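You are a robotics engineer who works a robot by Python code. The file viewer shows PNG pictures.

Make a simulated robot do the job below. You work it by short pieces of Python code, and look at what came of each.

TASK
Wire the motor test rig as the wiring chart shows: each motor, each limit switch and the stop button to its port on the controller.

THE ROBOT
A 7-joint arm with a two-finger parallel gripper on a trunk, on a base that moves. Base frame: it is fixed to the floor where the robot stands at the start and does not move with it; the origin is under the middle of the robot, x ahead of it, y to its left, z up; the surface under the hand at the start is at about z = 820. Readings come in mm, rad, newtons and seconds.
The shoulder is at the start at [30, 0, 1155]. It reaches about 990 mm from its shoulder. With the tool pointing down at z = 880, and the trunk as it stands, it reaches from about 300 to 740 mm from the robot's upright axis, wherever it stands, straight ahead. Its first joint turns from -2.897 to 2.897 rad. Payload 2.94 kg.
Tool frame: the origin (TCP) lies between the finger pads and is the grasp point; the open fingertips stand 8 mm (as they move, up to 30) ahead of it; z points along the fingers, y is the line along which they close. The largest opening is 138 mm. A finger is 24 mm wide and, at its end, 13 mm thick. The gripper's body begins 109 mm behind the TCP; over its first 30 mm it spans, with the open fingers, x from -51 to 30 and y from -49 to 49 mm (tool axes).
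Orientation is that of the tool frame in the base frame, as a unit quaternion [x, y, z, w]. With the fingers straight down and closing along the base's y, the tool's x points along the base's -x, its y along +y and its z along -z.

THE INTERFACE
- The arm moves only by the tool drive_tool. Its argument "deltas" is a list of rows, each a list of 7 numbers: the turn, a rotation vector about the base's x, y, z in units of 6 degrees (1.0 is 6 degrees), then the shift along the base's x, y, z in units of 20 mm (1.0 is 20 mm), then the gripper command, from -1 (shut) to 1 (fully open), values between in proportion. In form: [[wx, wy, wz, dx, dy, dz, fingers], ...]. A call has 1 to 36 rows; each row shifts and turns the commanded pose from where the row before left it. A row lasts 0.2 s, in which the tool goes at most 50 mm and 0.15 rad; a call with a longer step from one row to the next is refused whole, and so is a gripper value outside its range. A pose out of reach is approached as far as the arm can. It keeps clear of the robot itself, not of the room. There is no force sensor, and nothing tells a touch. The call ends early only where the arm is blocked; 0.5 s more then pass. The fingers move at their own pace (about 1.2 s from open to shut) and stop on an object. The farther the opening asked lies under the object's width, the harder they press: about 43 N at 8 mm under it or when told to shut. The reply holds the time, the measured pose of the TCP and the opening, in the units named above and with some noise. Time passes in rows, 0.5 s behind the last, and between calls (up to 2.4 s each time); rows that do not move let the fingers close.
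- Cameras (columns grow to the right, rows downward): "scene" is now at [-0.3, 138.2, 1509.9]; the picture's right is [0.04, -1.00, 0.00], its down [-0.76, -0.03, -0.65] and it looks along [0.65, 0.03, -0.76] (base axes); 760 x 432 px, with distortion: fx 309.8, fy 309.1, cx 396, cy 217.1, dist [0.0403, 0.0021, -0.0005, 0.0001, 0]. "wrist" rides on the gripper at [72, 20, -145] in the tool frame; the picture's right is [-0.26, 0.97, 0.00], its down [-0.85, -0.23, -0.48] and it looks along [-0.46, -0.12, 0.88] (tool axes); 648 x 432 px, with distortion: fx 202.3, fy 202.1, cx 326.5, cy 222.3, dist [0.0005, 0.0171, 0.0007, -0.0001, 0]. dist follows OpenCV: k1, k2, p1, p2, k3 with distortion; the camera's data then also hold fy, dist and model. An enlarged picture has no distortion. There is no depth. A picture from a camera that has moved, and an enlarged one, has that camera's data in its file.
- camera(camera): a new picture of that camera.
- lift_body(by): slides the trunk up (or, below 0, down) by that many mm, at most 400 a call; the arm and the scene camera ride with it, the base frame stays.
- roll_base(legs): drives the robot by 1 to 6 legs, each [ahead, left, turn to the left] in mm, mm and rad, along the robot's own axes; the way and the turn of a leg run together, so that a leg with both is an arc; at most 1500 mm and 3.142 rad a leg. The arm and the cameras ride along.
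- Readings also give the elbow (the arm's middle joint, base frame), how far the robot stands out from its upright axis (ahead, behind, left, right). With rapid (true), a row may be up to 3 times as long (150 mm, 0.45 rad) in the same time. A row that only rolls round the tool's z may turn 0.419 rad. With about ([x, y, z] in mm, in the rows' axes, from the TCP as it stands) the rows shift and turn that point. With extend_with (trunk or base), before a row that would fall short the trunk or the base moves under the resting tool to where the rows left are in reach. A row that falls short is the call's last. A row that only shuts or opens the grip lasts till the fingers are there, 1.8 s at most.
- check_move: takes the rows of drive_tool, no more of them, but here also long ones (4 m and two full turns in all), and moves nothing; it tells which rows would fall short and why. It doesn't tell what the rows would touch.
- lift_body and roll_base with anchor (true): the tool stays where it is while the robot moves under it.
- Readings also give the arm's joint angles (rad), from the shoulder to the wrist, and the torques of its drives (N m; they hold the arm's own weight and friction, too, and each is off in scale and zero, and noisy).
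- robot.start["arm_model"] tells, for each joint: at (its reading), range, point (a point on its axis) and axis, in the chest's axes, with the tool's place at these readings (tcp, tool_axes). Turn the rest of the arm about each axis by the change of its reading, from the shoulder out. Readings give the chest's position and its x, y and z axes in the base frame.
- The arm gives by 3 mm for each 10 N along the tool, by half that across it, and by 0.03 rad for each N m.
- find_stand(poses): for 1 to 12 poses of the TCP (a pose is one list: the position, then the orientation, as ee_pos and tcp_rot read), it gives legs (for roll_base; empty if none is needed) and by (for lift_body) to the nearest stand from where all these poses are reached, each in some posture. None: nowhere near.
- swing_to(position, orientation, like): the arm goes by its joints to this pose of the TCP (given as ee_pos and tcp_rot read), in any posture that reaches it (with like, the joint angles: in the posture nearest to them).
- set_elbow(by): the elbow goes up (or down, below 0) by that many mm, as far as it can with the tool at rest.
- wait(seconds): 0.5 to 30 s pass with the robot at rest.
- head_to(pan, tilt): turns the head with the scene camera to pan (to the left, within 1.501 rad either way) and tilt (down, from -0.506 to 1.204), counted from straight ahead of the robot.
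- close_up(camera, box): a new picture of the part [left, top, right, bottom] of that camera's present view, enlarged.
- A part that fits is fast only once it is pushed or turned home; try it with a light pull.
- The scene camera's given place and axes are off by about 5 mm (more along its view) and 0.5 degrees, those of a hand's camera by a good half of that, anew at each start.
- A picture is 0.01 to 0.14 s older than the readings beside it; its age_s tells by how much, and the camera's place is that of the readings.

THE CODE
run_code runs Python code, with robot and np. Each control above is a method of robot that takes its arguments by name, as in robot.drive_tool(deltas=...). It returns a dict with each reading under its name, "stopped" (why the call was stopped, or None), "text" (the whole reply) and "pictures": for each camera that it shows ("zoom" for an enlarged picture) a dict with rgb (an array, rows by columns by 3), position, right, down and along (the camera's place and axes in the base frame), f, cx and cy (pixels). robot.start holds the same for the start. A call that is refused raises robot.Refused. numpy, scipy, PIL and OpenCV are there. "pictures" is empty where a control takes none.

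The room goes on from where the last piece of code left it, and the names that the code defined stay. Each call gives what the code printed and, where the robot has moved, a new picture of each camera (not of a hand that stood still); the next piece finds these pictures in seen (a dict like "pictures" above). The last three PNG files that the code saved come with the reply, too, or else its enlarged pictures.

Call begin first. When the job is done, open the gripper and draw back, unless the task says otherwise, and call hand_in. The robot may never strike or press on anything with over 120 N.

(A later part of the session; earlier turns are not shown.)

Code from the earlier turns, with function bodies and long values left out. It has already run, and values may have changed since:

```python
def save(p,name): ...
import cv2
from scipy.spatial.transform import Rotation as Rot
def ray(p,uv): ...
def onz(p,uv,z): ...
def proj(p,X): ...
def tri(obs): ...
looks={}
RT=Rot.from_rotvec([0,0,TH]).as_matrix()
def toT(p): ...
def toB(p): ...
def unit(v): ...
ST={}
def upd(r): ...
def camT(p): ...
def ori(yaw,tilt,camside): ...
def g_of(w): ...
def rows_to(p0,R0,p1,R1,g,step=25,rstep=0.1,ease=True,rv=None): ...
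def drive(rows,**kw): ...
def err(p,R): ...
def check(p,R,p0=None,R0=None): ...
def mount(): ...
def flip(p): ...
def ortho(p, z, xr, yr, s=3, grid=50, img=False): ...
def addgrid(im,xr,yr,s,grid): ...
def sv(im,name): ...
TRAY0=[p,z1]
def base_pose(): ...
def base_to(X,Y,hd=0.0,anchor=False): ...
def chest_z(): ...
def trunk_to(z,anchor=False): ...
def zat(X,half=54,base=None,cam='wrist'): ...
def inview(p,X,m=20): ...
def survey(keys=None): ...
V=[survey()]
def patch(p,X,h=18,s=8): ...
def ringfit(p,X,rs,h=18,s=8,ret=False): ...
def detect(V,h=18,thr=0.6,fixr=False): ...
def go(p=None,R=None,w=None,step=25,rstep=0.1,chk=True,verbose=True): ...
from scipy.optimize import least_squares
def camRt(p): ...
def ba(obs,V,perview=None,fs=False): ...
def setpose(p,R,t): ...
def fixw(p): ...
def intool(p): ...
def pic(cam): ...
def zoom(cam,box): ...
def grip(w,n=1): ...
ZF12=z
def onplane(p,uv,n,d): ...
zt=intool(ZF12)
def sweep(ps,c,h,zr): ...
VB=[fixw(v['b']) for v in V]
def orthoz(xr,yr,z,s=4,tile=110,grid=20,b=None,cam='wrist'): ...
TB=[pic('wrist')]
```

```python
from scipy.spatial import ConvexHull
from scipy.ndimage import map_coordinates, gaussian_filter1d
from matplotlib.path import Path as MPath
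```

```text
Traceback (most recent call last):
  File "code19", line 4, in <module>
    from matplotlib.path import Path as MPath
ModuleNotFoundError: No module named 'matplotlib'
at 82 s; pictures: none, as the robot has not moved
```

```python
from scipy.spatial import ConvexHull
from scipy.ndimage import map_coordinates, gaussian_filter1d
PM={'b':dict(rb=6.0,Lb=25.0,rp=1.75,Lp=13.5,ct=2.5,rt=0.9),'r':dict(rb=6.0,Lb=26.0,rp=2.6,Lp=9.0,ct=2.5,rt=1.5),'y':dict(rb=8.0,Lb=26.0,rp=3.0,Lp=28.0,ct=2.5,rt=1.8)}
def chroma(rgb,col):
    a=np.asarray(rgb,np.float32); r,g,b=a[...,0],a[...,1],a[...,2]; s=r+g+b+25
    return {'b':(b-r)/s,'r':(r-g*1.0)/s*1.2-0.1,'y':(np.minimum(r,g*1.2)-b)/s*1.3-0.2}[col]
def pj(p,X):
    c=(np.asarray(X)-p['position'])@np.array([p['right'],p['down'],p['along']]).T
    return np.stack([c[...,0]/c[...,2]*p['f']+p['cx'],c[...,1]/c[...,2]*p['f']+p['cy']],-1)
def basis(a,ref=None):
    if ref is None: ref=np.eye(3)[np.argmin(abs(a))]
    e1=unit(ref-a*(ref@a)); return e1,np.cross(a,e1)
def rings(m): return {'body':[(-m['Lb'],m['rb']),(0,m['rb'])],'pin':[(0,m['rp']),(m['Lp']-m['ct'],m['rp']),(m['Lp'],m['rt'])],'rel':[(-m['Lb']-10,2.8),(-m['Lb'],4.0)]}
def pts3(S,a,e1,m,part,t,ph):
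    rg=np.array(rings(m)[part]); s=np.interp(t,np.arange(len(rg)),rg[:,0]); r=np.interp(t,np.arange(len(rg)),rg[:,1])
    e1,e2=basis(a,e1); return S+s[:,None]*a+r[:,None]*(np.cos(ph)[:,None]*e1+np.sin(ph)[:,None]*e2)
def silh(p,S,a,e1,m,part,sp=3.0):
    n=len(rings(m)[part]); ph=np.tile(np.linspace(0,2*np.pi,120,endpoint=False),n); t=np.repeat(np.arange(n,dtype=float),120)
    uv=pj(p,pts3(S,a,e1,m,part,t,ph)); h=ConvexHull(uv).vertices; T=[];P=[];N=[]; acc=0
    for i,j in zip(h,np.roll(h,-1)):
        d=uv[j]-uv[i]; L=np.linalg.norm(d); nn=np.array([d[1],-d[0]])/L; dp=(ph[j]-ph[i]+np.pi)%(2*np.pi)-np.pi
        while acc<L:
            f=acc/L; T.append(t[i]+f*(t[j]-t[i])); P.append(ph[i]+f*dp); N.append(nn); acc+=sp
        acc-=L
    return np.array(T),np.array(P),np.array(N),uv[h].astype(np.float32)
def inpoly(poly,uv,mg=0): return np.array([cv2.pointPolygonTest(poly,(float(u),float(v)),True)>-mg for u,v in uv],bool)
def fingerpolys(p,w):
    out=[]
    for sg in(1,-1):
        for (x,y0,y1,z0,z1) in [(12,0.2,13,-15,25.8),(14,2,22,-70,5)]:
            B=np.array([[xx,sg*(w/2+yy),zz] for xx in(x,-x) for yy in(y0,y1) for zz in(z0,z1)])
            out.append(B@p['tR'].T+p['tp'])
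    return out
def occluded(p,X,w):
    # ray from camera to X passes through a finger box (tool frame)
    o=(p['position']-p['tp'])@p['tR']; Y=(X-p['tp'])@p['tR']; d=Y-o; occ=np.zeros(len(X),bool)
    for sg in(1,-1):
        for (x,y0,y1,z0,z1) in [(12.6,-0.6,13.5,-15,26.4),(15,1,23,-70,6)]:
            ys=sorted([sg*(w/2+y0),sg*(w/2+y1)]); lo=np.array([-x,ys[0],z0]); hi=np.array([x,ys[1],z1])
            t0=(lo-o)/d; t1=(hi-o)/d; tn=np.minimum(t0,t1).max(1); tf=np.maximum(t0,t1).min(1)
            occ|=(tn<tf)&(tn<1.15)
    return occ
def edges(p,S,a,e1,m,col,R,w=None):
    out=[]; sil={k:silh(p,S,a,e1,m,k) for k in('body','pin','rel')}
    if '_c' not in p or p['_c'][0]!=col: p['_c']=(col,cv2.GaussianBlur(chroma(p['rgb'],col),(0,0),0.8),cv2.GaussianBlur(np.log(np.asarray(p['rgb'],np.float32)+20),(0,0),0.8))
    H,W=p['rgb'].shape[:2]
    for part in('body','pin'):
        T,P,N,poly=sil[part]; X=pts3(S,a,e1,m,part,T,P); uv=pj(p,X)
        ok=(uv[:,0]>R+2)&(uv[:,0]<W-R-2)&(uv[:,1]>R+2)&(uv[:,1]<H-R-2)
        for o in (('pin','rel') if part=='body' else ('body',)): ok&=~inpoly(sil[o][3],uv,3)
        if w is not None: ok&=~occluded(p,X,w)
        T,P,N,uv=T[ok],P[ok],N[ok],uv[ok]
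        if not len(T): continue
        ds=np.arange(-R-1,R+1.01,0.25); q=uv[:,None,:]+ds[None,:,None]*N[:,None,:]
        smp=lambda im: map_coordinates(im,[q[...,1],q[...,0]],order=1)
        if part=='body': g=-gaussian_filter1d(smp(p['_c'][1]),2,axis=1,order=1)*4; thr=0.025
        else: g=np.sqrt(sum((gaussian_filter1d(smp(p['_c'][2][...,c]),2,axis=1,order=1)*4)**2 for c in range(3)))+3*np.abs(gaussian_filter1d(smp(p['_c'][2][...,0]-p['_c'][2][...,2]),2,axis=1,order=1)*4); thr=0.08
        i=(g*np.exp(-0.5*(ds/(R*0.8))**2))[:,4:-4].argmax(1)+4; k=np.arange(len(i))
        for _ in range(3): i=np.clip(i+(g[k,i+1]>g[k,i]).astype(int)-(g[k,i-1]>g[k,i]).astype(int),1,len(ds)-2)
        ok=g[k,i]>thr
        out.append((part,T[ok],P[ok],N[ok],q[k,i][ok]))
    return out
def fitplug(ps,S,a,col,free=(),prior=None,w=None,Rs=(14,10,6,4,3),pinw=0.5):
    m=dict(PM[col]); S=np.array(S,float); a=unit(a)
    for R in Rs:
        e1,e2=basis(a); E=[edges(p,S,a,e1,m,col,R,w) for p in ps]
        def unp(x):
            mm=dict(m)
            for i,k in enumerate(free): mm[k]=m[k]+x[5+i]
            return S+x[:3],unit(a+x[3]*e1+x[4]*e2),mm
        def res(x,pr=True):
            S_,a_,mm=unp(x); r=[]
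            for p,ee in zip(ps,E):
                for part,T,P,N,q in ee:
                    d=((pj(p,pts3(S_,a_,e1,mm,part,T,P))-q)*N).sum(1)
                    c=max(0.7,R/4); d=np.sign(d)*c*np.sqrt(np.log1p((d/c)**2)) if pr else d
                    r.append(d*(1 if part=='body' or not pr else pinw))
            if pr:
                r.append(x*np.r_[0.02,0.02,0.02,0.3,0.3,[0.1]*len(free)])
                if prior: r.append(np.atleast_1d(prior(S_,a_)))
            return np.concatenate(r) if r else np.zeros(0)
        s=least_squares(res,np.zeros(5+len(free))); d=res(s.x,False); S,a,m=unp(s.x)
    return dict(S=S,a=a,m=m,n=len(d),med=float(np.median(abs(d))) if len(d) else 99,col=col,E=E,tip=S+a*m['Lp'])
def drawplug(p,f,E=None,crop=130,up=2):
    im=cv2.resize(np.ascontiguousarray(p['rgb'].astype(np.uint8)),None,fx=up,fy=up,interpolation=cv2.INTER_CUBIC); e1,_=basis(f['a'])
    for part in('body','pin'):
        T,P,N,poly=silh(p,f['S'],f['a'],e1,f['m'],part,sp=3)
        for u,v in pj(p,pts3(f['S'],f['a'],e1,f['m'],part,T,P)): cv2.circle(im,(int(round((u+.5)*up-.5)),int(round((v+.5)*up-.5))),1,(0,255,0),-1)
    c=(pj(p,f['S']-f['a']*4)*up).astype(int); h=crop*up; im=cv2.copyMakeBorder(im,h,h,h,h,cv2.BORDER_CONSTANT)
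    c=np.clip(c,0,[im.shape[1]-2*h,im.shape[0]-2*h])
    return im[c[1]:c[1]+2*h,c[0]:c[0]+2*h]
def show(f): print('S',np.round(f['S'],2).tolist(),'a',np.round(f['a'],3).tolist(),'head',round(np.degrees(np.arctan2(f['a'][1],f['a'][0])),1),'n',f['n'],'med',round(f['med'],2),{k:round(v,2) for k,v in f['m'].items()})
def hv(h): return np.array([np.cos(np.radians(h)),np.sin(np.radians(h)),0])
S1=np.array([521.1,-168,833]); PS=[]
for P,R in [([600,-250,900],ori(0,0,-1)),([570,-100,900],ori(-10,0,-1)),([535,-180,900],ori(-39,0,-1))]:
    go(P,R); PS.append(zat(S1-hv(141)*5))
f=fitplug(PS,S1,hv(141),'b',free=('rb','Lb','rp','Lp')); show(f)
sv(np.hstack([drawplug(p,f) for p in PS]),'a.png')
```

```text
at [ 599.6 -249.5  899.7] err [ 0.4 -0.5  0.3] [ 0.   0.1 -0.1] w 137.7 q [-0.06, 0.91, -0.57, 1.62, 0.64, 0.8, -0.78]
at [571.2 -99.9 899.7] err [-1.2 -0.1  0.3] [ 0.  -0.3  0.1] w 137.7 q [-0.41, 0.82, -0.6, 1.84, 0.69, 0.7, -0.41]
at [ 534.4 -180.9  901.1] err [ 0.6  0.9 -1.1] [-0.1  0.1 -0. ] w 137.7 q [-0.32, 0.82, -0.7, 1.94, 0.82, 0.7, -0.2]
S [522.51, -167.34, 837.98] a [-0.759, 0.651, -0.001] head 139.4 n 427 med 0.32 {'rb': np.float64(5.78), 'Lb': np.float64(21.13), 'rp': np.float64(0.73), 'Lp': np.float64(14.45), 'ct': 2.5, 'rt': 0.9}
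at 88 s; pictures: scene, wrist, a.png
```

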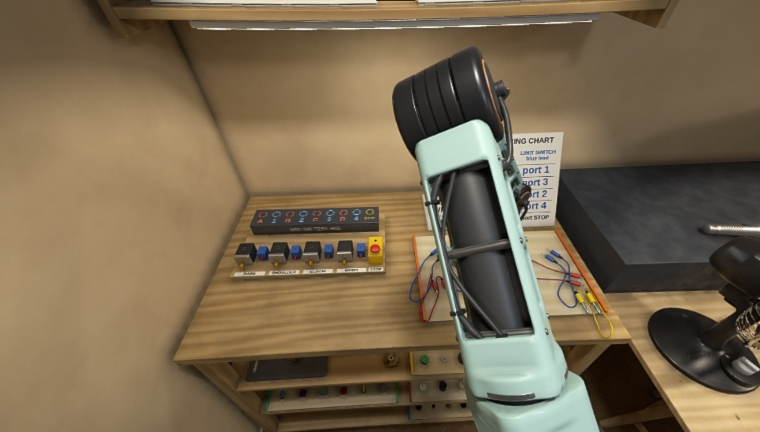

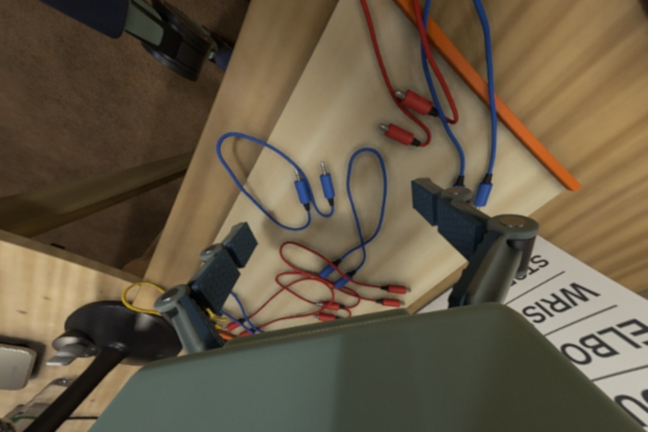

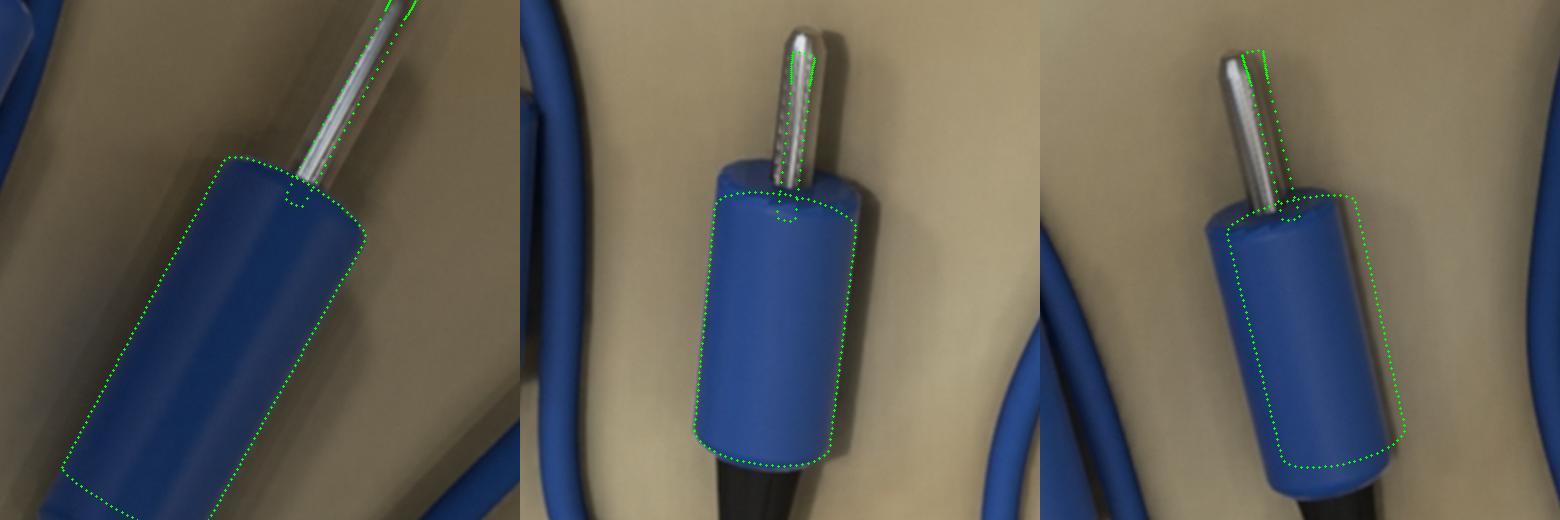

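```python
def edges(p,S,a,e1,m,col,R,w=None):
    out=[]; sil={k:silh(p,S,a,e1,m,k) for k in('body','pin','rel')}
    if '_c' not in p or p['_c'][0]!=col: p['_c']=(col,cv2.GaussianBlur(chroma(p['rgb'],col),(0,0),0.8),cv2.GaussianBlur(np.log(np.asarray(p['rgb'],np.float32)+20),(0,0),0.8))
    H,W=p['rgb'].shape[:2]
    for part in('body','pin'):
        if part=='pin' and R>5: continue
        T,P,N,poly=sil[part]; X=pts3(S,a,e1,m,part,T,P); uv=pj(p,X)
        ok=(uv[:,0]>R+2)&(uv[:,0]<W-R-2)&(uv[:,1]>R+2)&(uv[:,1]<H-R-2)
        for o in (('pin','rel') if part=='body' else ('body',)): ok&=~inpoly(sil[o][3],uv,3)
        if w is not None: ok&=~occluded(p,X,w)
        T,P,N,uv=T[ok],P[ok],N[ok],uv[ok]
        if not len(T): continue
        ds=np.arange(-R-1,R+1.01,0.25); q=uv[:,None,:]+ds[None,:,None]*N[:,None,:]
        smp=lambda im: map_coordinates(im,[q[...,1],q[...,0]],order=1)
        dg=lambda im: gaussian_filter1d(smp(im),2,axis=1,order=1)*4
        if part=='body': g=-dg(p['_c'][1]); thr=0.02
        else: L=p['_c'][2]; g=np.abs(dg(L.mean(2)))*0.5+3*np.abs(dg(L[...,0]-L[...,2])); thr=0.08
        i=(g*np.exp(-0.5*(ds/(R*0.8))**2))[:,4:-4].argmax(1)+4; k=np.arange(len(i))
        for _ in range(3): i=np.clip(i+(g[k,i+1]>g[k,i]).astype(int)-(g[k,i-1]>g[k,i]).astype(int),1,len(ds)-2)
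        ok=g[k,i]>thr
        out.append((part,T[ok],P[ok],N[ok],q[k,i][ok]))
    return out
def fitplug(ps,S,a,col,free=(),prior=None,w=None,Rs=(24,18,12,8,5,3,3),pinw=0.5,sig=None):
    m=dict(PM[col]); S=np.array(S,float); a=unit(a); nf=len(free); nv=len(ps) if sig else 0; off=np.zeros((len(ps),3))
    for R in Rs:
        e1,e2=basis(a); E=[edges(p,S-o,a,e1,m,col,R,w) for p,o in zip(ps,off)]
        def unp(x):
            mm=dict(m)
            for i,k in enumerate(free): mm[k]=float(m[k]+x[5+i])
            return S+x[:3],unit(a+x[3]*e1+x[4]*e2),mm,off+(x[5+nf:].reshape(-1,3) if nv else 0)
        def res(x,pr=True):
            S_,a_,mm,of=unp(x); r=[]
            for p,ee,o in zip(ps,E,of):
                for part,T,P,N,q in ee:
                    d=((pj(p,pts3(S_-o,a_,e1,mm,part,T,P))-q)*N).sum(1)
                    c=max(0.7,R/3); d=np.sign(d)*c*np.sqrt(np.log1p((d/c)**2)) if pr else d
                    r.append(d*(1 if part=='body' or not pr else pinw))
            if pr:
                r.append(x[:5+nf]*np.r_[0.05,0.05,0.05,1,1,[0.1 if R<9 else 100]*nf])
                if nv: r.append((of/np.asarray(sig).reshape(-1,1)).ravel()*2)
                if prior: r.append(np.atleast_1d(prior(S_,a_)))
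            return np.concatenate(r) if r else np.zeros(0)
        s=least_squares(res,np.zeros(5+nf+3*nv)); d=res(s.x,False); S,a,m,off=unp(s.x)
    return dict(S=S,a=a,m=m,n=len(d),med=float(np.median(abs(d))) if len(d) else 99,col=col,E=E,tip=S+a*m['Lp'],off=off)
def drawall(ps,f,crop=130,up=2): return np.hstack([drawplug(p,dict(f,S=f['S']-o),crop=crop,up=up) for p,o in zip(ps,f['off'])])
f=fitplug(PS,S1,hv(141),'b',free=('rb','Lb','rp','Lp'),sig=0.6); show(f); print(f['off'])
sv(drawall(PS,f),'a.png')
```

```text
S [521.35, -167.38, 835.62] a [-0.758, 0.652, -0.001] head 139.3 n 561 med 0.28 {'rb': 5.81, 'Lb': 24.55, 'rp': 0.79, 'Lp': 12.83, 'ct': 2.5, 'rt': 0.9}
[[-1.1 -0.6 -0.7]
 [ 0.8 -0.6  0.6]
 [ 0.3  1.1  0. ]]
at 88 s; pictures: a.png
```

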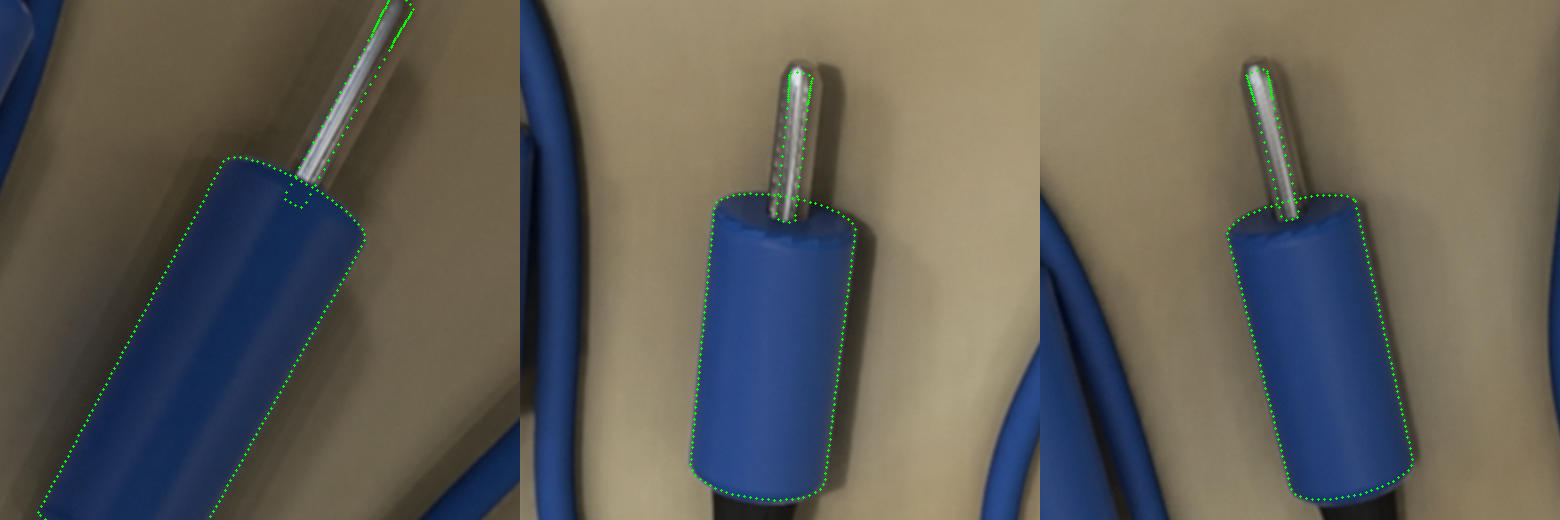

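```python
PM['b'].update(rb=5.85,Lb=24.6,rp=1.7,Lp=13.3)
AM=robot.start['arm_model']; AX=np.array([unit(a) for a in AM['axis']]); PT=np.array(AM['point'],float); Q0=np.array(AM['at']); QR=np.array(AM['range'])
def chestT():
    r=ST['r']; return RT.T@np.array(r['chest axes']).T, toT(r['chest position'])
def fk(q,ch=None):
    R,t=ch or chestT(); R=R.copy(); t=t.copy(); P=[];A=[]
    for i in range(7):
        P.append(R@PT[i]+t); A.append(R@AX[i]); Ri=Rot.from_rotvec(AX[i]*(q[i]-Q0[i])).as_matrix()
        t=t+R@(PT[i]-Ri@PT[i]); R=R@Ri
    return R@np.array(AM['tcp'])+t,R@np.array(AM['tool_axes']).T,np.array(P),np.array(A)
def jac(q,pt=None):
    p,R,P,A=fk(q); p=p if pt is None else pt
    return np.vstack([np.cross(A,p-P).T/1000,A.T])
def force(tau0,pt=None):
    J=jac(ST['q'],pt)[:3]; return -np.linalg.lstsq(J.T,ST['tau']-tau0,rcond=None)[0]
print(fk(ST['q'])[0],ST['p'])
def rel(d=(0,0,0),rv=(0,0,0),n=1,about=None,pad=0):
    row=list(toB(np.radians(rv))/np.radians(6)/n)+list(toB(d)/20/n)+[ST['g']]
    kw={} if about is None else dict(about=[float(x) for x in toB(about)])
    return drive([row]*n+[[0,0,0,0,0,0,ST['g']]]*pad,**kw)
def tipz():
    return min((ST['p']+ST['R']@np.array([x,0,25.6]))[2] for x in(12,-12))
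go([490,-320,900],ori(-10,0,-1),w=12)
go([490,-320,866],ori(-10,0,-1))
rel([0,0,-2]); tau0=ST['tau'].copy(); zc=0
for i in range(16):
    rel([0,0,-1]); zc-=1; F=force(tau0); c=pic('wrist')['tp']
    print(zc,round(tipz(),1),round(c[2]-25.6,1),F,np.round(ST['tau']-tau0,2).tolist())
    if F[2]>8: break
rel([0,0,30],n=3)
```

```text
[ 534.8 -181.3  900.8] [ 534.4 -180.9  901.1]
at [ 490.5 -320.8  900.9] err [-0.5  0.8 -0.9] [-0.2  0.2  0. ] w 11.5 q [0.09, 0.79, -0.58, 1.9, 0.69, 0.67, -0.92]
at [ 490.6 -319.3  865.9] err [-0.6 -0.7  0.1] [0.4 0.1 0.3] w 11.5 q [0.11, 0.86, -0.55, 1.89, 0.75, 0.6, -0.96]
-1 836.9 836.8 [ 0.1  0.1 -0.4] [0.07, -0.13, -0.13, -0.02, 0.0, 0.01, -0.03]
-2 836.3 834.9 [ 0.7 -0.5 -0.8] [0.19, -0.21, 0.21, 0.46, 0.04, 0.01, -0.02]
-3 835.7 833.4 [ 0.3 -0.3 -0.2] [0.12, -0.06, 0.25, 0.16, -0.02, 0.11, -0.05]
-4 832.0 832.1 [ 0.6 -1.  -0.8] [-0.51, -0.13, 0.16, 0.57, 0.04, -0.01, 0.01]
-5 832.5 832.7 [ 1.  -0.6 -2.1] [-0.15, -0.56, -0.21, 0.46, -0.08, -0.02, -0.03]
-6 832.3 830.2 [-0.2  0.6  2.3] [0.3, 0.88, 0.15, 0.16, 0.02, -0.14, -0.03]
-7 832.2 830.2 [-0.3  0.7  3.6] [0.55, 1.33, 0.43, 0.29, 0.02, -0.14, -0.02]
-8 832.2 830.1 [-1.9  1.1  8.8] [0.25, 2.98, 1.25, 0.24, 0.24, -0.44, -0.02]
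at 96 s; pictures: scene, wrist
```

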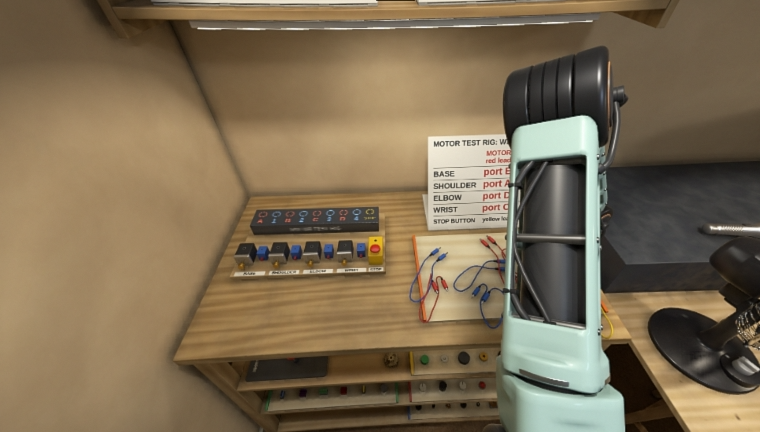

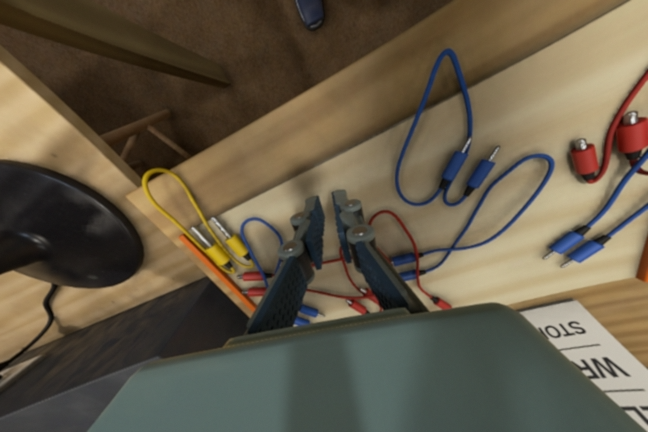

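```python
ZTRAY=830.3; ZTAB=820.4; TIP=26.5
def toolfix(p,R):
    # one more correction from the mean of both pose readings
    c=pic('wrist'); e=np.asarray(p)-(c['tp']+ST['p'])/2; rv=np.degrees(Rot.from_matrix(R@c['tR'].T).as_rotvec())
    return e,rv
def plug_rel(S,a,col,z,b=None):
    # single wrist view, plug lying flat with its axis at height z
    p=zat(S-a*8,base=b); S=np.array([S[0],S[1],z])
    f=fitplug([p],S,a,col,prior=lambda S_,a_:[(S_[2]-z)*20,a_[2]*300],pinw=0,w=ST['w'])
    return p,f
def vgrasp_pose(f,side,h):
    a=unit([f['a'][0],f['a'][1],0]); c=f['S']-a*f['m']['Lb']/2
    R=ori(np.degrees(np.arctan2(-side*a[1],-side*a[0])),0,-1)   # side +1: camera on the pin side
    return np.array([c[0],c[1],h+TIP]),R
f['S'][2]=836.2
P,R=vgrasp_pose(f,1,ZTRAY+28)
go(P+[0,0,25],R,w=18); go(P,R)
p,f=plug_rel(f['S'],f['a'],'b',836.2); show(f)
P2,R2=vgrasp_pose(f,1,ZTRAY+28); print(P2-p['tp'],np.degrees(Rot.from_matrix(R2@p['tR'].T).as_rotvec()))
sv(np.hstack([drawall([p],f,crop=108),p['rgb'][:432]]),'a.png')
```

```text
at [ 531.6 -176.   910.3] err [-0.9  0.6 -0.5] [ 0.1 -0.1 -0.4] w 17.6 q [-0.35, 0.79, -0.72, 1.96, 0.81, 0.71, -0.17]
at [ 528.6 -176.6  884.6] err [2.1 1.2 0.2] [-0.4  0.   0.1] w 17.6 q [-0.3, 0.84, -0.67, 1.95, 0.86, 0.66, -0.2]
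S [521.36, -166.02, 836.19] a [-0.76, 0.649, 0.001] head 139.5 n 125 med 0.83 {'rb': 5.85, 'Lb': 24.6, 'rp': 1.7, 'Lp': 13.3, 'ct': 2.5, 'rt': 0.9}
[0.9 1.2 2.9] [-0.6 -0.1  0.2]
at 99 s; pictures: scene, wrist, a.png
```

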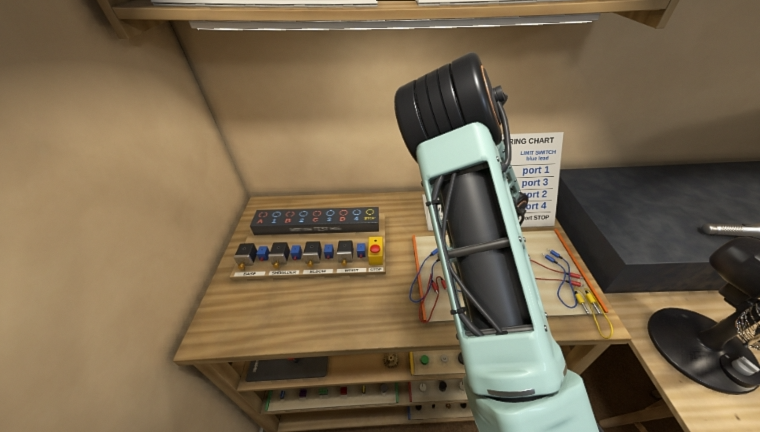

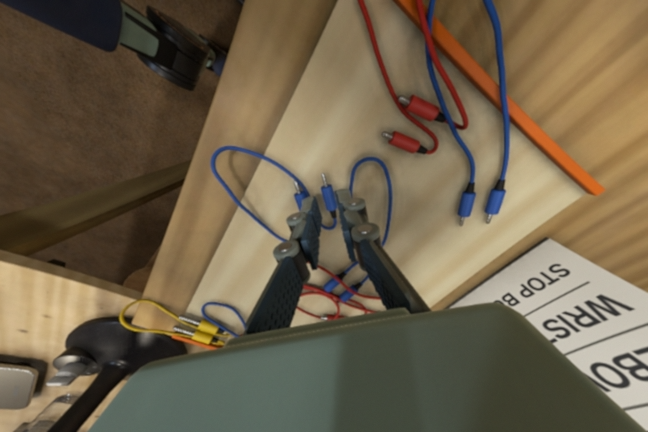

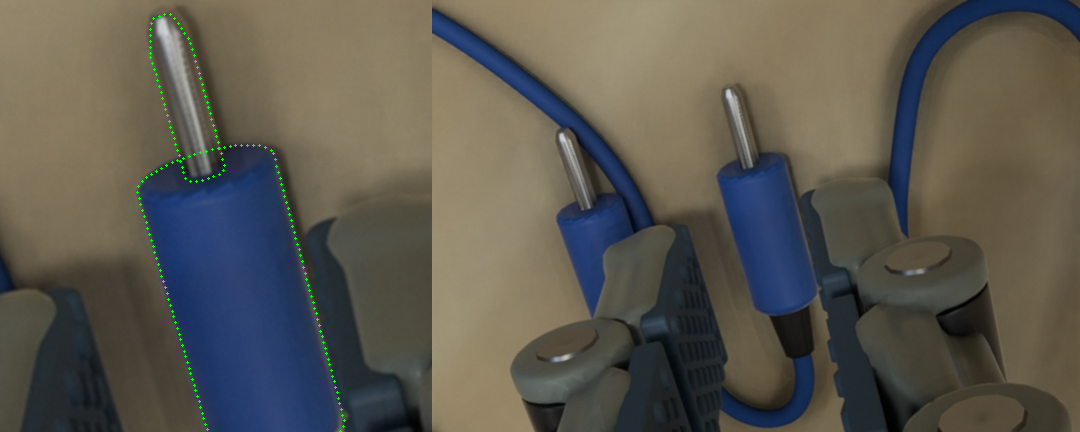

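```python
def touch(d,maxd,step=1.0,thr=4.0,pt=None,pre=None,verbose=True):
    d=unit(d); tau0=ST['tau'].copy(); s=0; log=[]
    while s<maxd-1e-6:
        st=min(step,maxd-s); rel(d*st); s+=st; F=force(tau0,pt); log.append((round(s,1),round(float(-F@d),1),round(float(tipz()),1)))
        if -F@d>thr: break
    if verbose: print('touch',log)
    return s,-F@d>thr
nL=np.array([0.649,0.76,0])
rel(np.r_[(P2-p['tp'])[:2],0]+nL*1.0,rv=np.degrees(Rot.from_matrix(R2@p['tR'].T).as_rotvec()))
rel([0,0,-17],n=4); rel([0,0,-2]); print(tipz())
s,hit=touch([0,0,-1],9,thr=3.5)
if hit: rel([0,0,1.2])
p1=zat(f['S']-f['a']*8)
grip(0)
p2=zat(f['S']-f['a']*8)
rel([0,0,60],n=6)
p3=zat(ST['p']+ST['R']@np.array([5,0,22]))
sv(np.hstack([p1['rgb'],p2['rgb'],p3['rgb']]),'a.png'); print(ST['w'])
```

```text
840.1027071860194
touch [(1.0, 0.1, 838.1), (2.0, 0.0, 837.3), (3.0, 0.1, 836.9), (4.0, 0.0, 835.3), (5.0, 0.2, 835.3), (6.0, -1.3, 835.3), (7.0, 4.4, 834.8)]
width 12.0
12.0
at 107 s; pictures: scene, wrist, a.png
```

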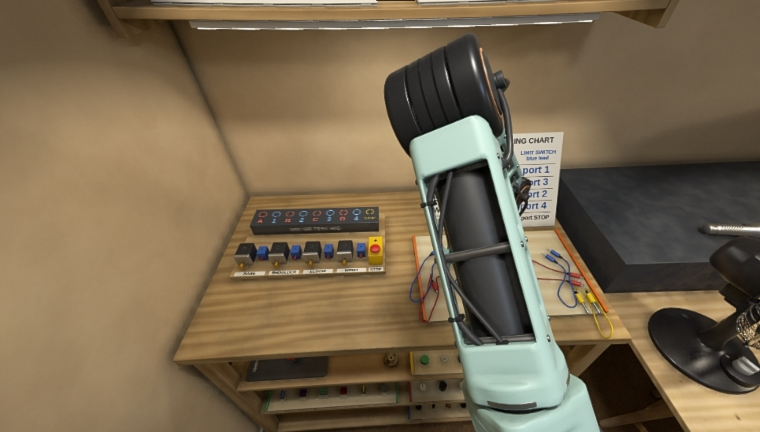

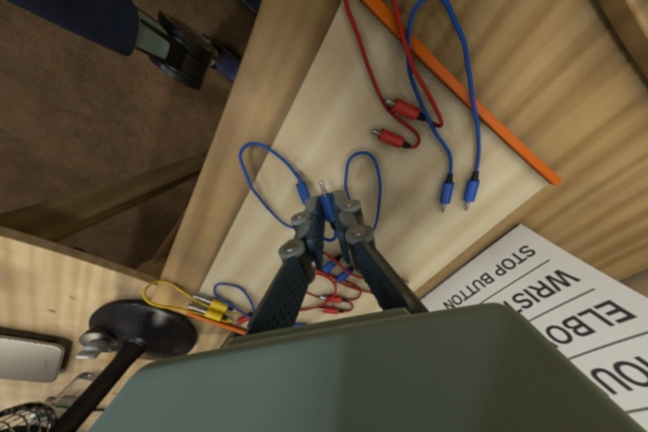

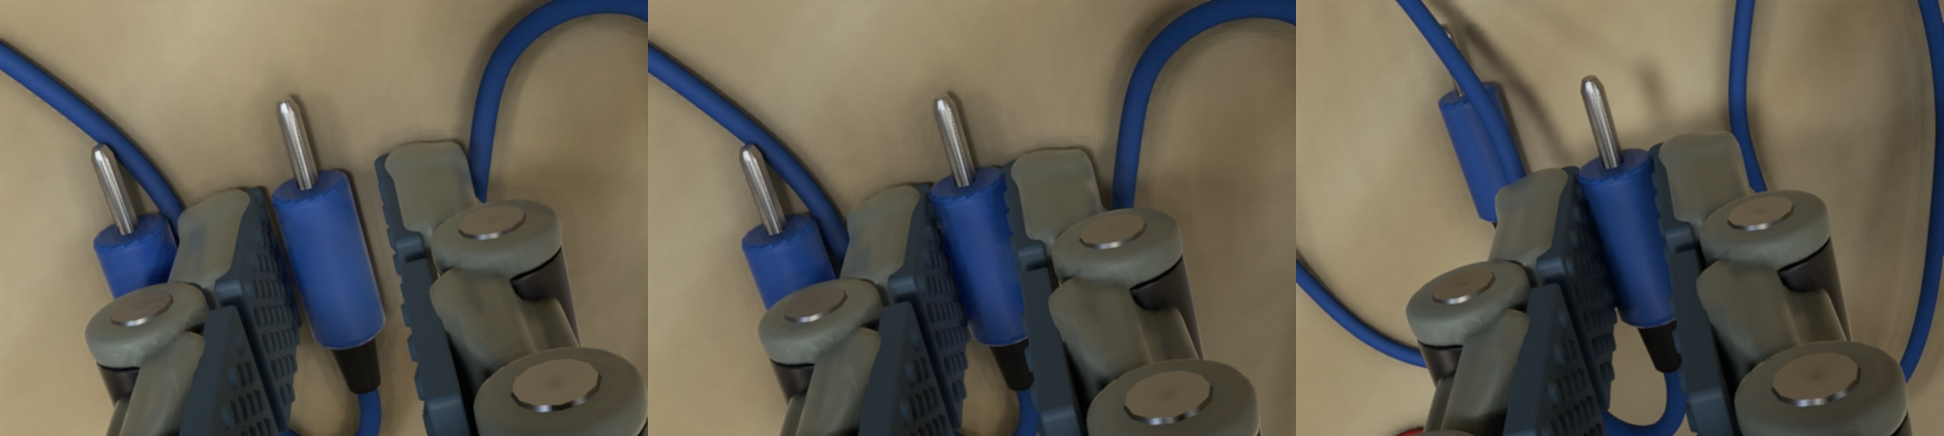

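```python
rel([0,0,70],n=7); a=pic('wrist')
rel([0,0,80],n=8); b=pic('wrist')
rel([0,0,80],n=8); c=pic('wrist')
s=pic('scene'); z=zat(ST['p']-[0,0,150],150,s,'scene')
sv(np.hstack([a['rgb'],b['rgb'],c['rgb']]),'a.png'); sv(z['rgb'],'b.png'); print(ST['w'],ST['p'])
```

```text
12.0 [ 530.6 -172.7 1149.4]
at 113 s; pictures: scene, wrist, a.png, b.png
```

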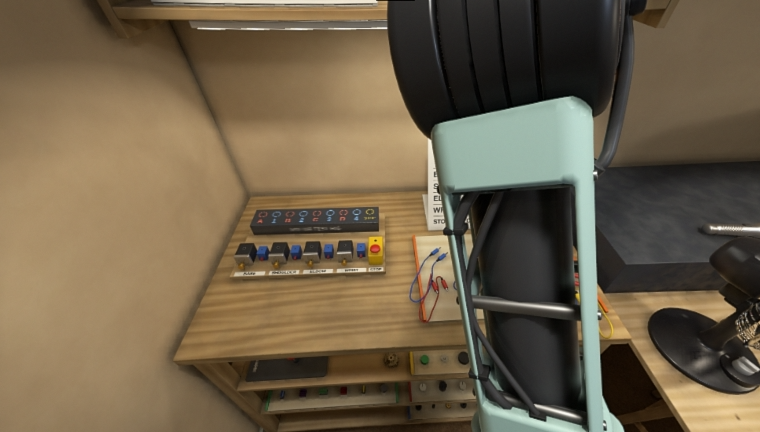

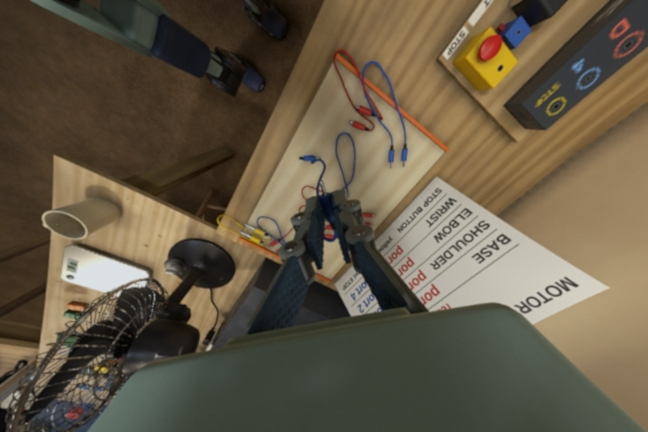

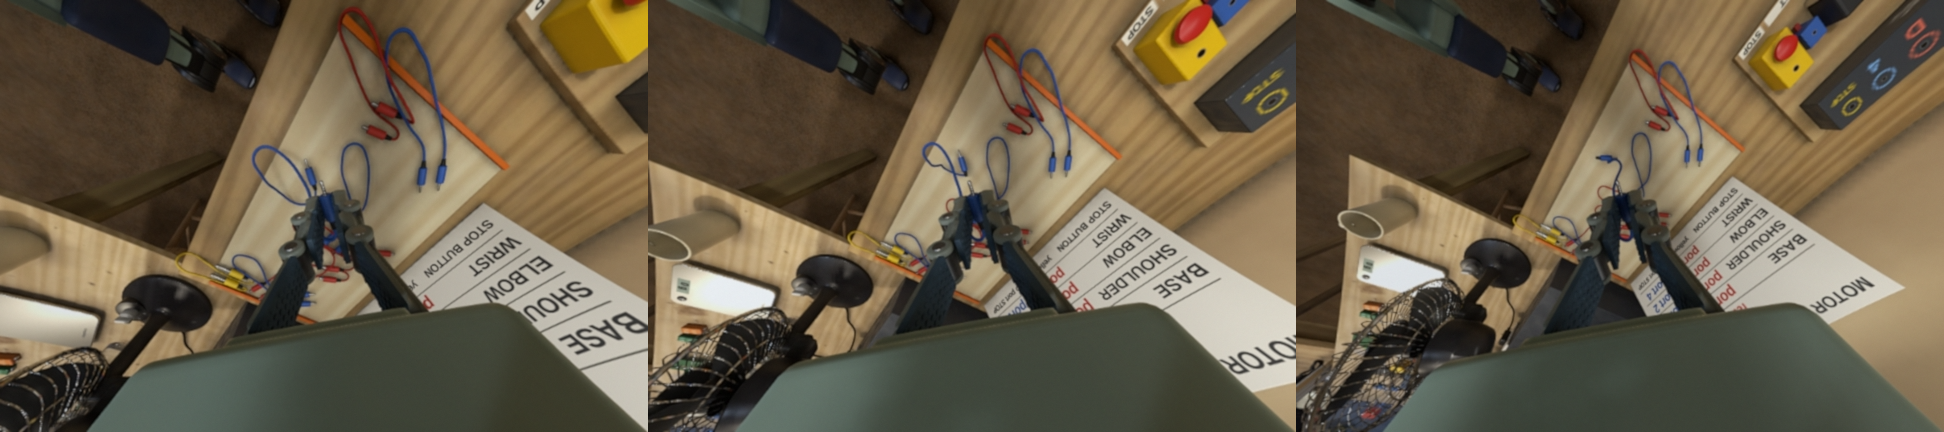

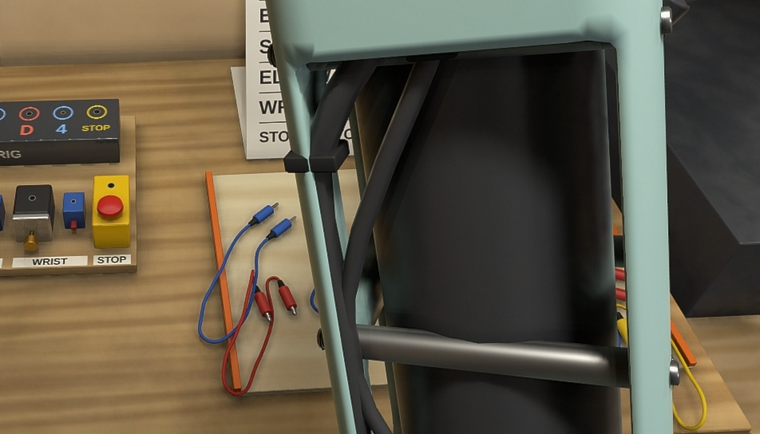

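```python
rel([0,0,90],n=9); a=pic('wrist')
go([500,200,1240],ST['R'],step=15)
upd(robot.head_to(pan=0.25,tilt=0.75))
upd(robot.wait(seconds=2))
s=pic('scene'); z=zat(ST['p']-[0,0,200],140,s,'scene'); b=pic('wrist')
sv(np.hstack([a['rgb'],b['rgb']]),'a.png'); sv(z['rgb'],'b.png'); print(ST['w'],ST['p'])
```

```text
at [ 500.3  199.7 1239.9] err [-0.3  0.3  0.1] [ 0.1  0.1 -0. ] w 12.0 q [-1.29, 0.48, -1.03, 1.4, 0.4, 1.49, 1.0]
12.0 [ 500.3  199.5 1239.8]
at 127 s; pictures: scene, wrist, a.png, b.png
```

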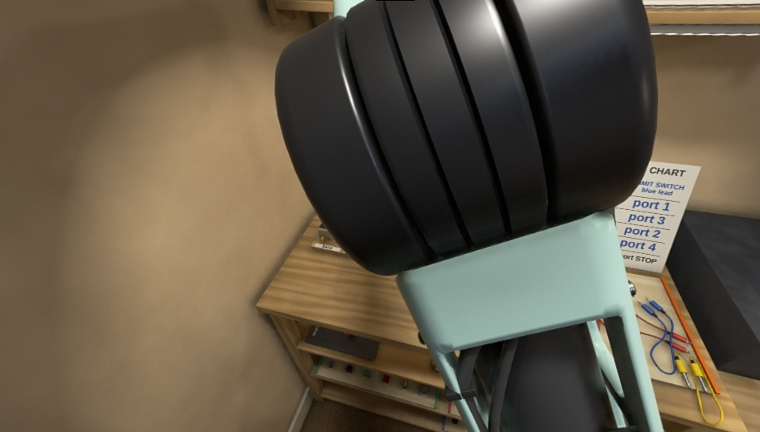

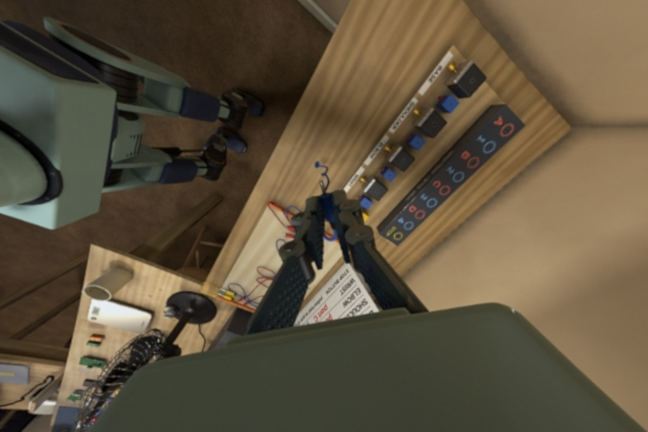

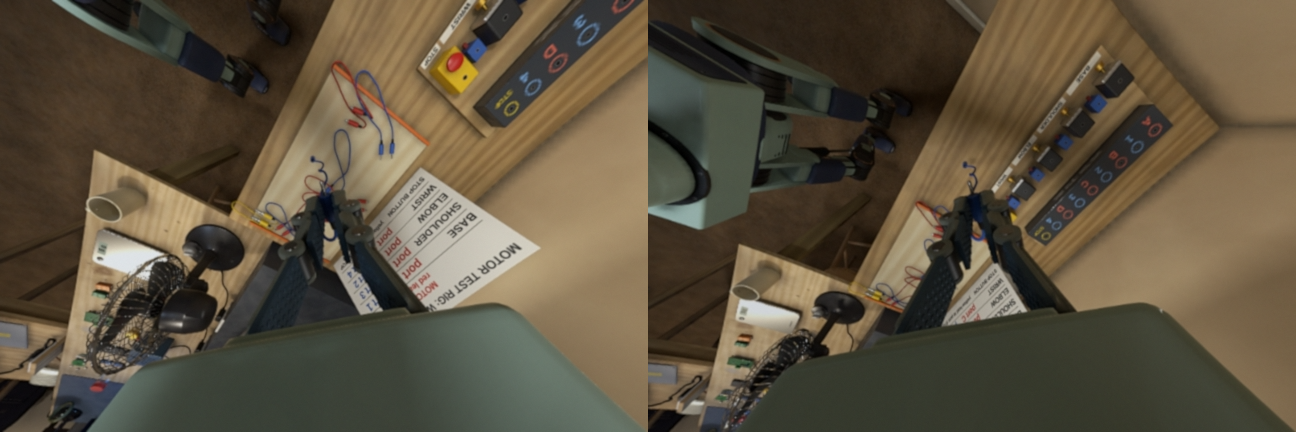

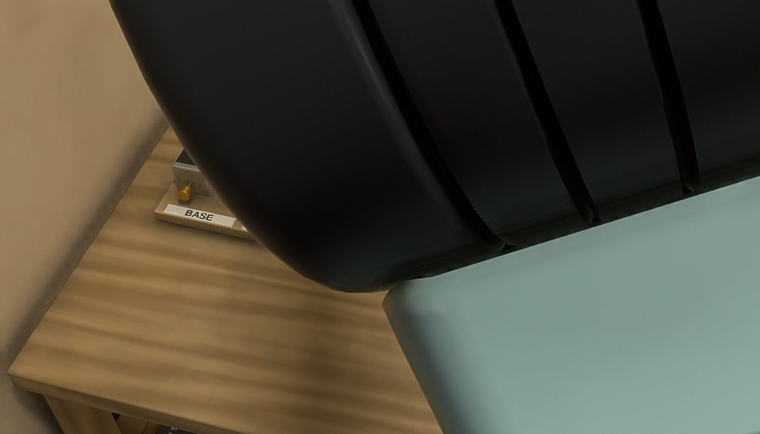

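```python
base_to(50,170,anchor=True)
upd(robot.head_to(pan=-0.05,tilt=0.8))
def path(wps,step=12,rstep=0.06):
    rows=[];p0,R0=ST['p'],ST['R']
    for p,R in wps:
        rows+=rows_to(p0,R0,np.array(p,float),R,ST['g'],step,rstep,ease=False); p0,R0=np.array(p,float),R
    # soften both ends
    def split(r,ks): return [[x*k for x in r[:6]]+[r[6]] for k in ks]
    rows=split(rows[0],[0.35,0.65])+rows[1:-1]+split(rows[-1],[0.65,0.35]) if len(rows)>2 else rows
    r=drive(rows); e=err(p0,R0); print('at',ST['p'],'err',e[0],e[1],'w',ST['w'],'q',np.round(ST['q'],2).tolist()); return r
go([500,130,1235],ori(-50,0,-1),step=10)
path([([500,140,1190],ori(-55,0,-1)),([500,200,1140],ori(-60,0,-1))])
a=pic('wrist')
path([([497,300,1040],ori(-70,0,-1)),([495,380,950],ori(-80,0,-1))])
b=pic('wrist')
sv(np.hstack([a['rgb'],b['rgb']]),'a.png')
```

```text
base (array([ 53.9, 177. ]), 0.0009999999999999454) tcp [ 501.   198.5 1238.8]
at [ 503.2  129.5 1234.9] err [-3.2  0.5  0.1] [0.1 0.2 0.1] w 12.0 q [-0.92, 0.26, -1.23, 1.69, 0.24, 1.37, 0.54]
at [ 497.2  200.  1141.3] err [ 2.8 -0.  -1.3] [-0.2 -0.2 -0.2] w 12.0 q [-1.05, 0.35, -1.19, 1.9, 0.37, 1.14, 0.76]
at [495.  381.1 948.4] err [-0.  -1.1  1.6] [0.3 0.  0.3] w 12.0 q [-1.15, 0.8, -0.9, 1.92, 0.84, 0.85, 1.19]
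at 145 s; pictures: scene, wrist, a.png
```

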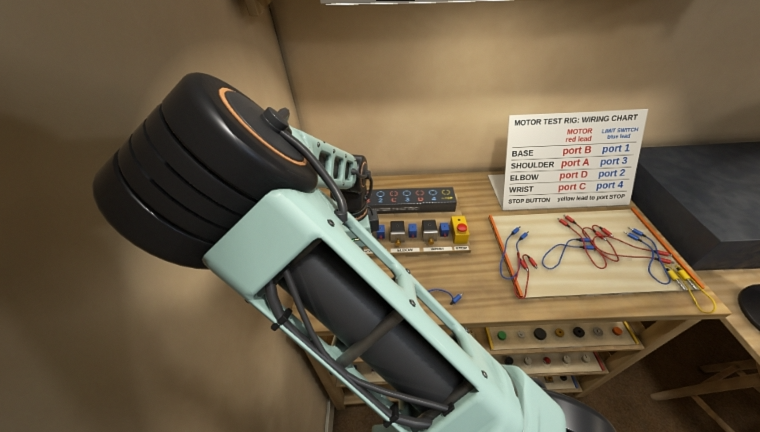

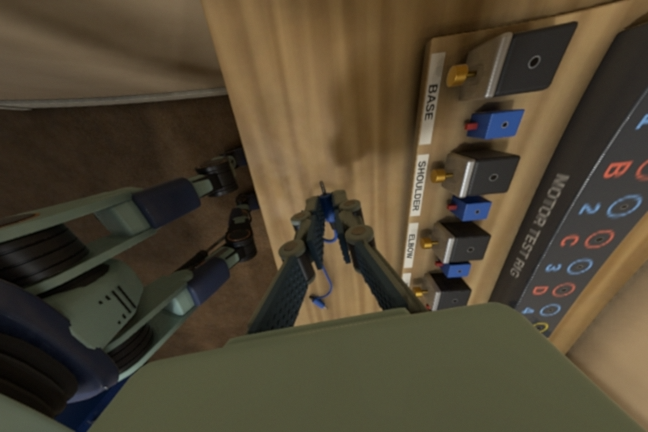

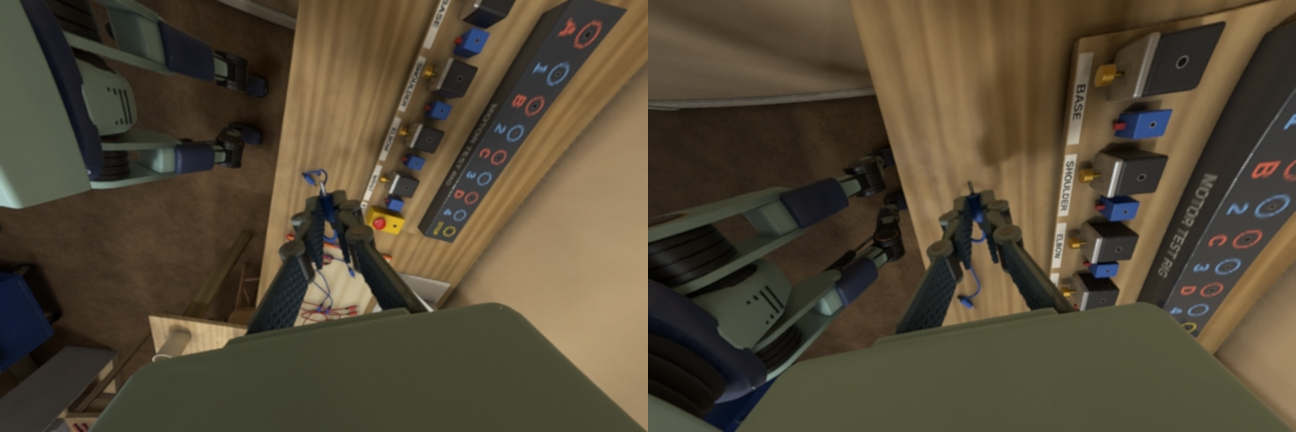

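```python
print('elbow',toT(ST['r']['elbow']))
s=pic('scene'); w_=pic('wrist')
print('table left edge',onz(w_,(203,0),820),onz(VB[1],(647-172,431-400),820),onz(VB[1],(647-197,431-200),820))
L=camT(looks[(0.45,0.3)])
print('shelf',tri([(L,(1452-760,607-432)),(s,(690,0))]) if False else '')
print([ (k,onz(camT(looks[(1.3,1.0)]),uv,z)) for k,uv,z in [('tNL',(408,199),820),('tFL',(531,100),820),('skirt',(300,385),60)]])
r=upd(robot.set_elbow(by=60)); print(r['stopped'],toT(r['elbow']),ST['q'],ST['p'],ST['w'])
```

```text
elbow [ 217.3  410.5 1431.1]
table left edge [392.3 556.3 820. ] [648.6 563.2 820. ] [911.4 551.5 820. ]
shelf 
[('tNL', array([394.7, 551.5, 820. ])), ('tFL', array([985.4, 569.9, 820. ])), ('skirt', array([-173. ,  554.8,   60. ]))]
None [ 268.7  301.1 1478.3] [-0.6  0.6 -0.2  1.9  0.2  0.6  1.7] [495.2 380.9 948.9] 12.0
at 147 s; pictures: scene, wrist
```

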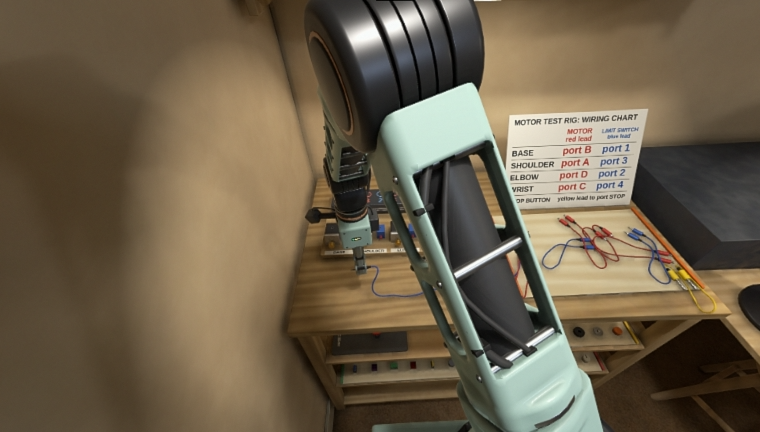

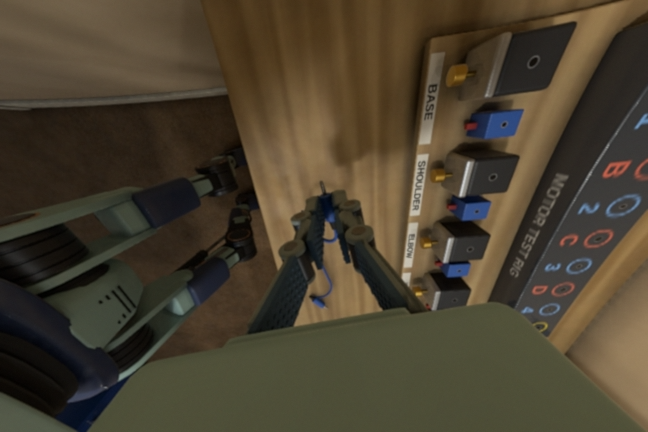

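```python
path([([495,410,900],ori(-80,0,-1)),([495,415,860],ori(-80,0,-1))],step=10)
rel([0,0,-2]); s_,hit=touch([0,0,-1],12,thr=2.5)
rel([0,0,1]); grip(26)
rel([0,0,50],n=5)
go([510,290,1000],ori(0,-8,-1),w=100)
b=pic('wrist'); sv(orthoz((400,620),(60,500),826.3,s=3,tile=150,grid=50,b=b),'a.png')
```

```text
at [496.1 413.5 858.7] err [-1.1  1.5  1.3] [-0.3  0.  -0.2] w 12.0 q [-0.64, 0.8, -0.15, 1.85, 0.23, 0.5, 1.72]
touch [(1.0, -1.9, 831.8), (2.0, -1.1, 829.4), (3.0, -2.7, 829.5), (4.0, -0.9, 829.3), (5.0, -2.0, 828.2), (6.0, -1.1, 827.8), (7.0, -2.1, 827.8), (8.0, -1.5, 826.2), (9.0, -0.8, 825.3), (10.0, 4.3, 825.3)]
width 25.8
at [ 511.   290.7 1001.5] err [-1.  -0.7 -1.5] [ 0.3 -0.1 -0.1] w 100.2 q [-0.12, 0.53, 0.15, 1.83, -0.06, 0.93, 0.3]
at 161 s; pictures: scene, wrist, a.png
```

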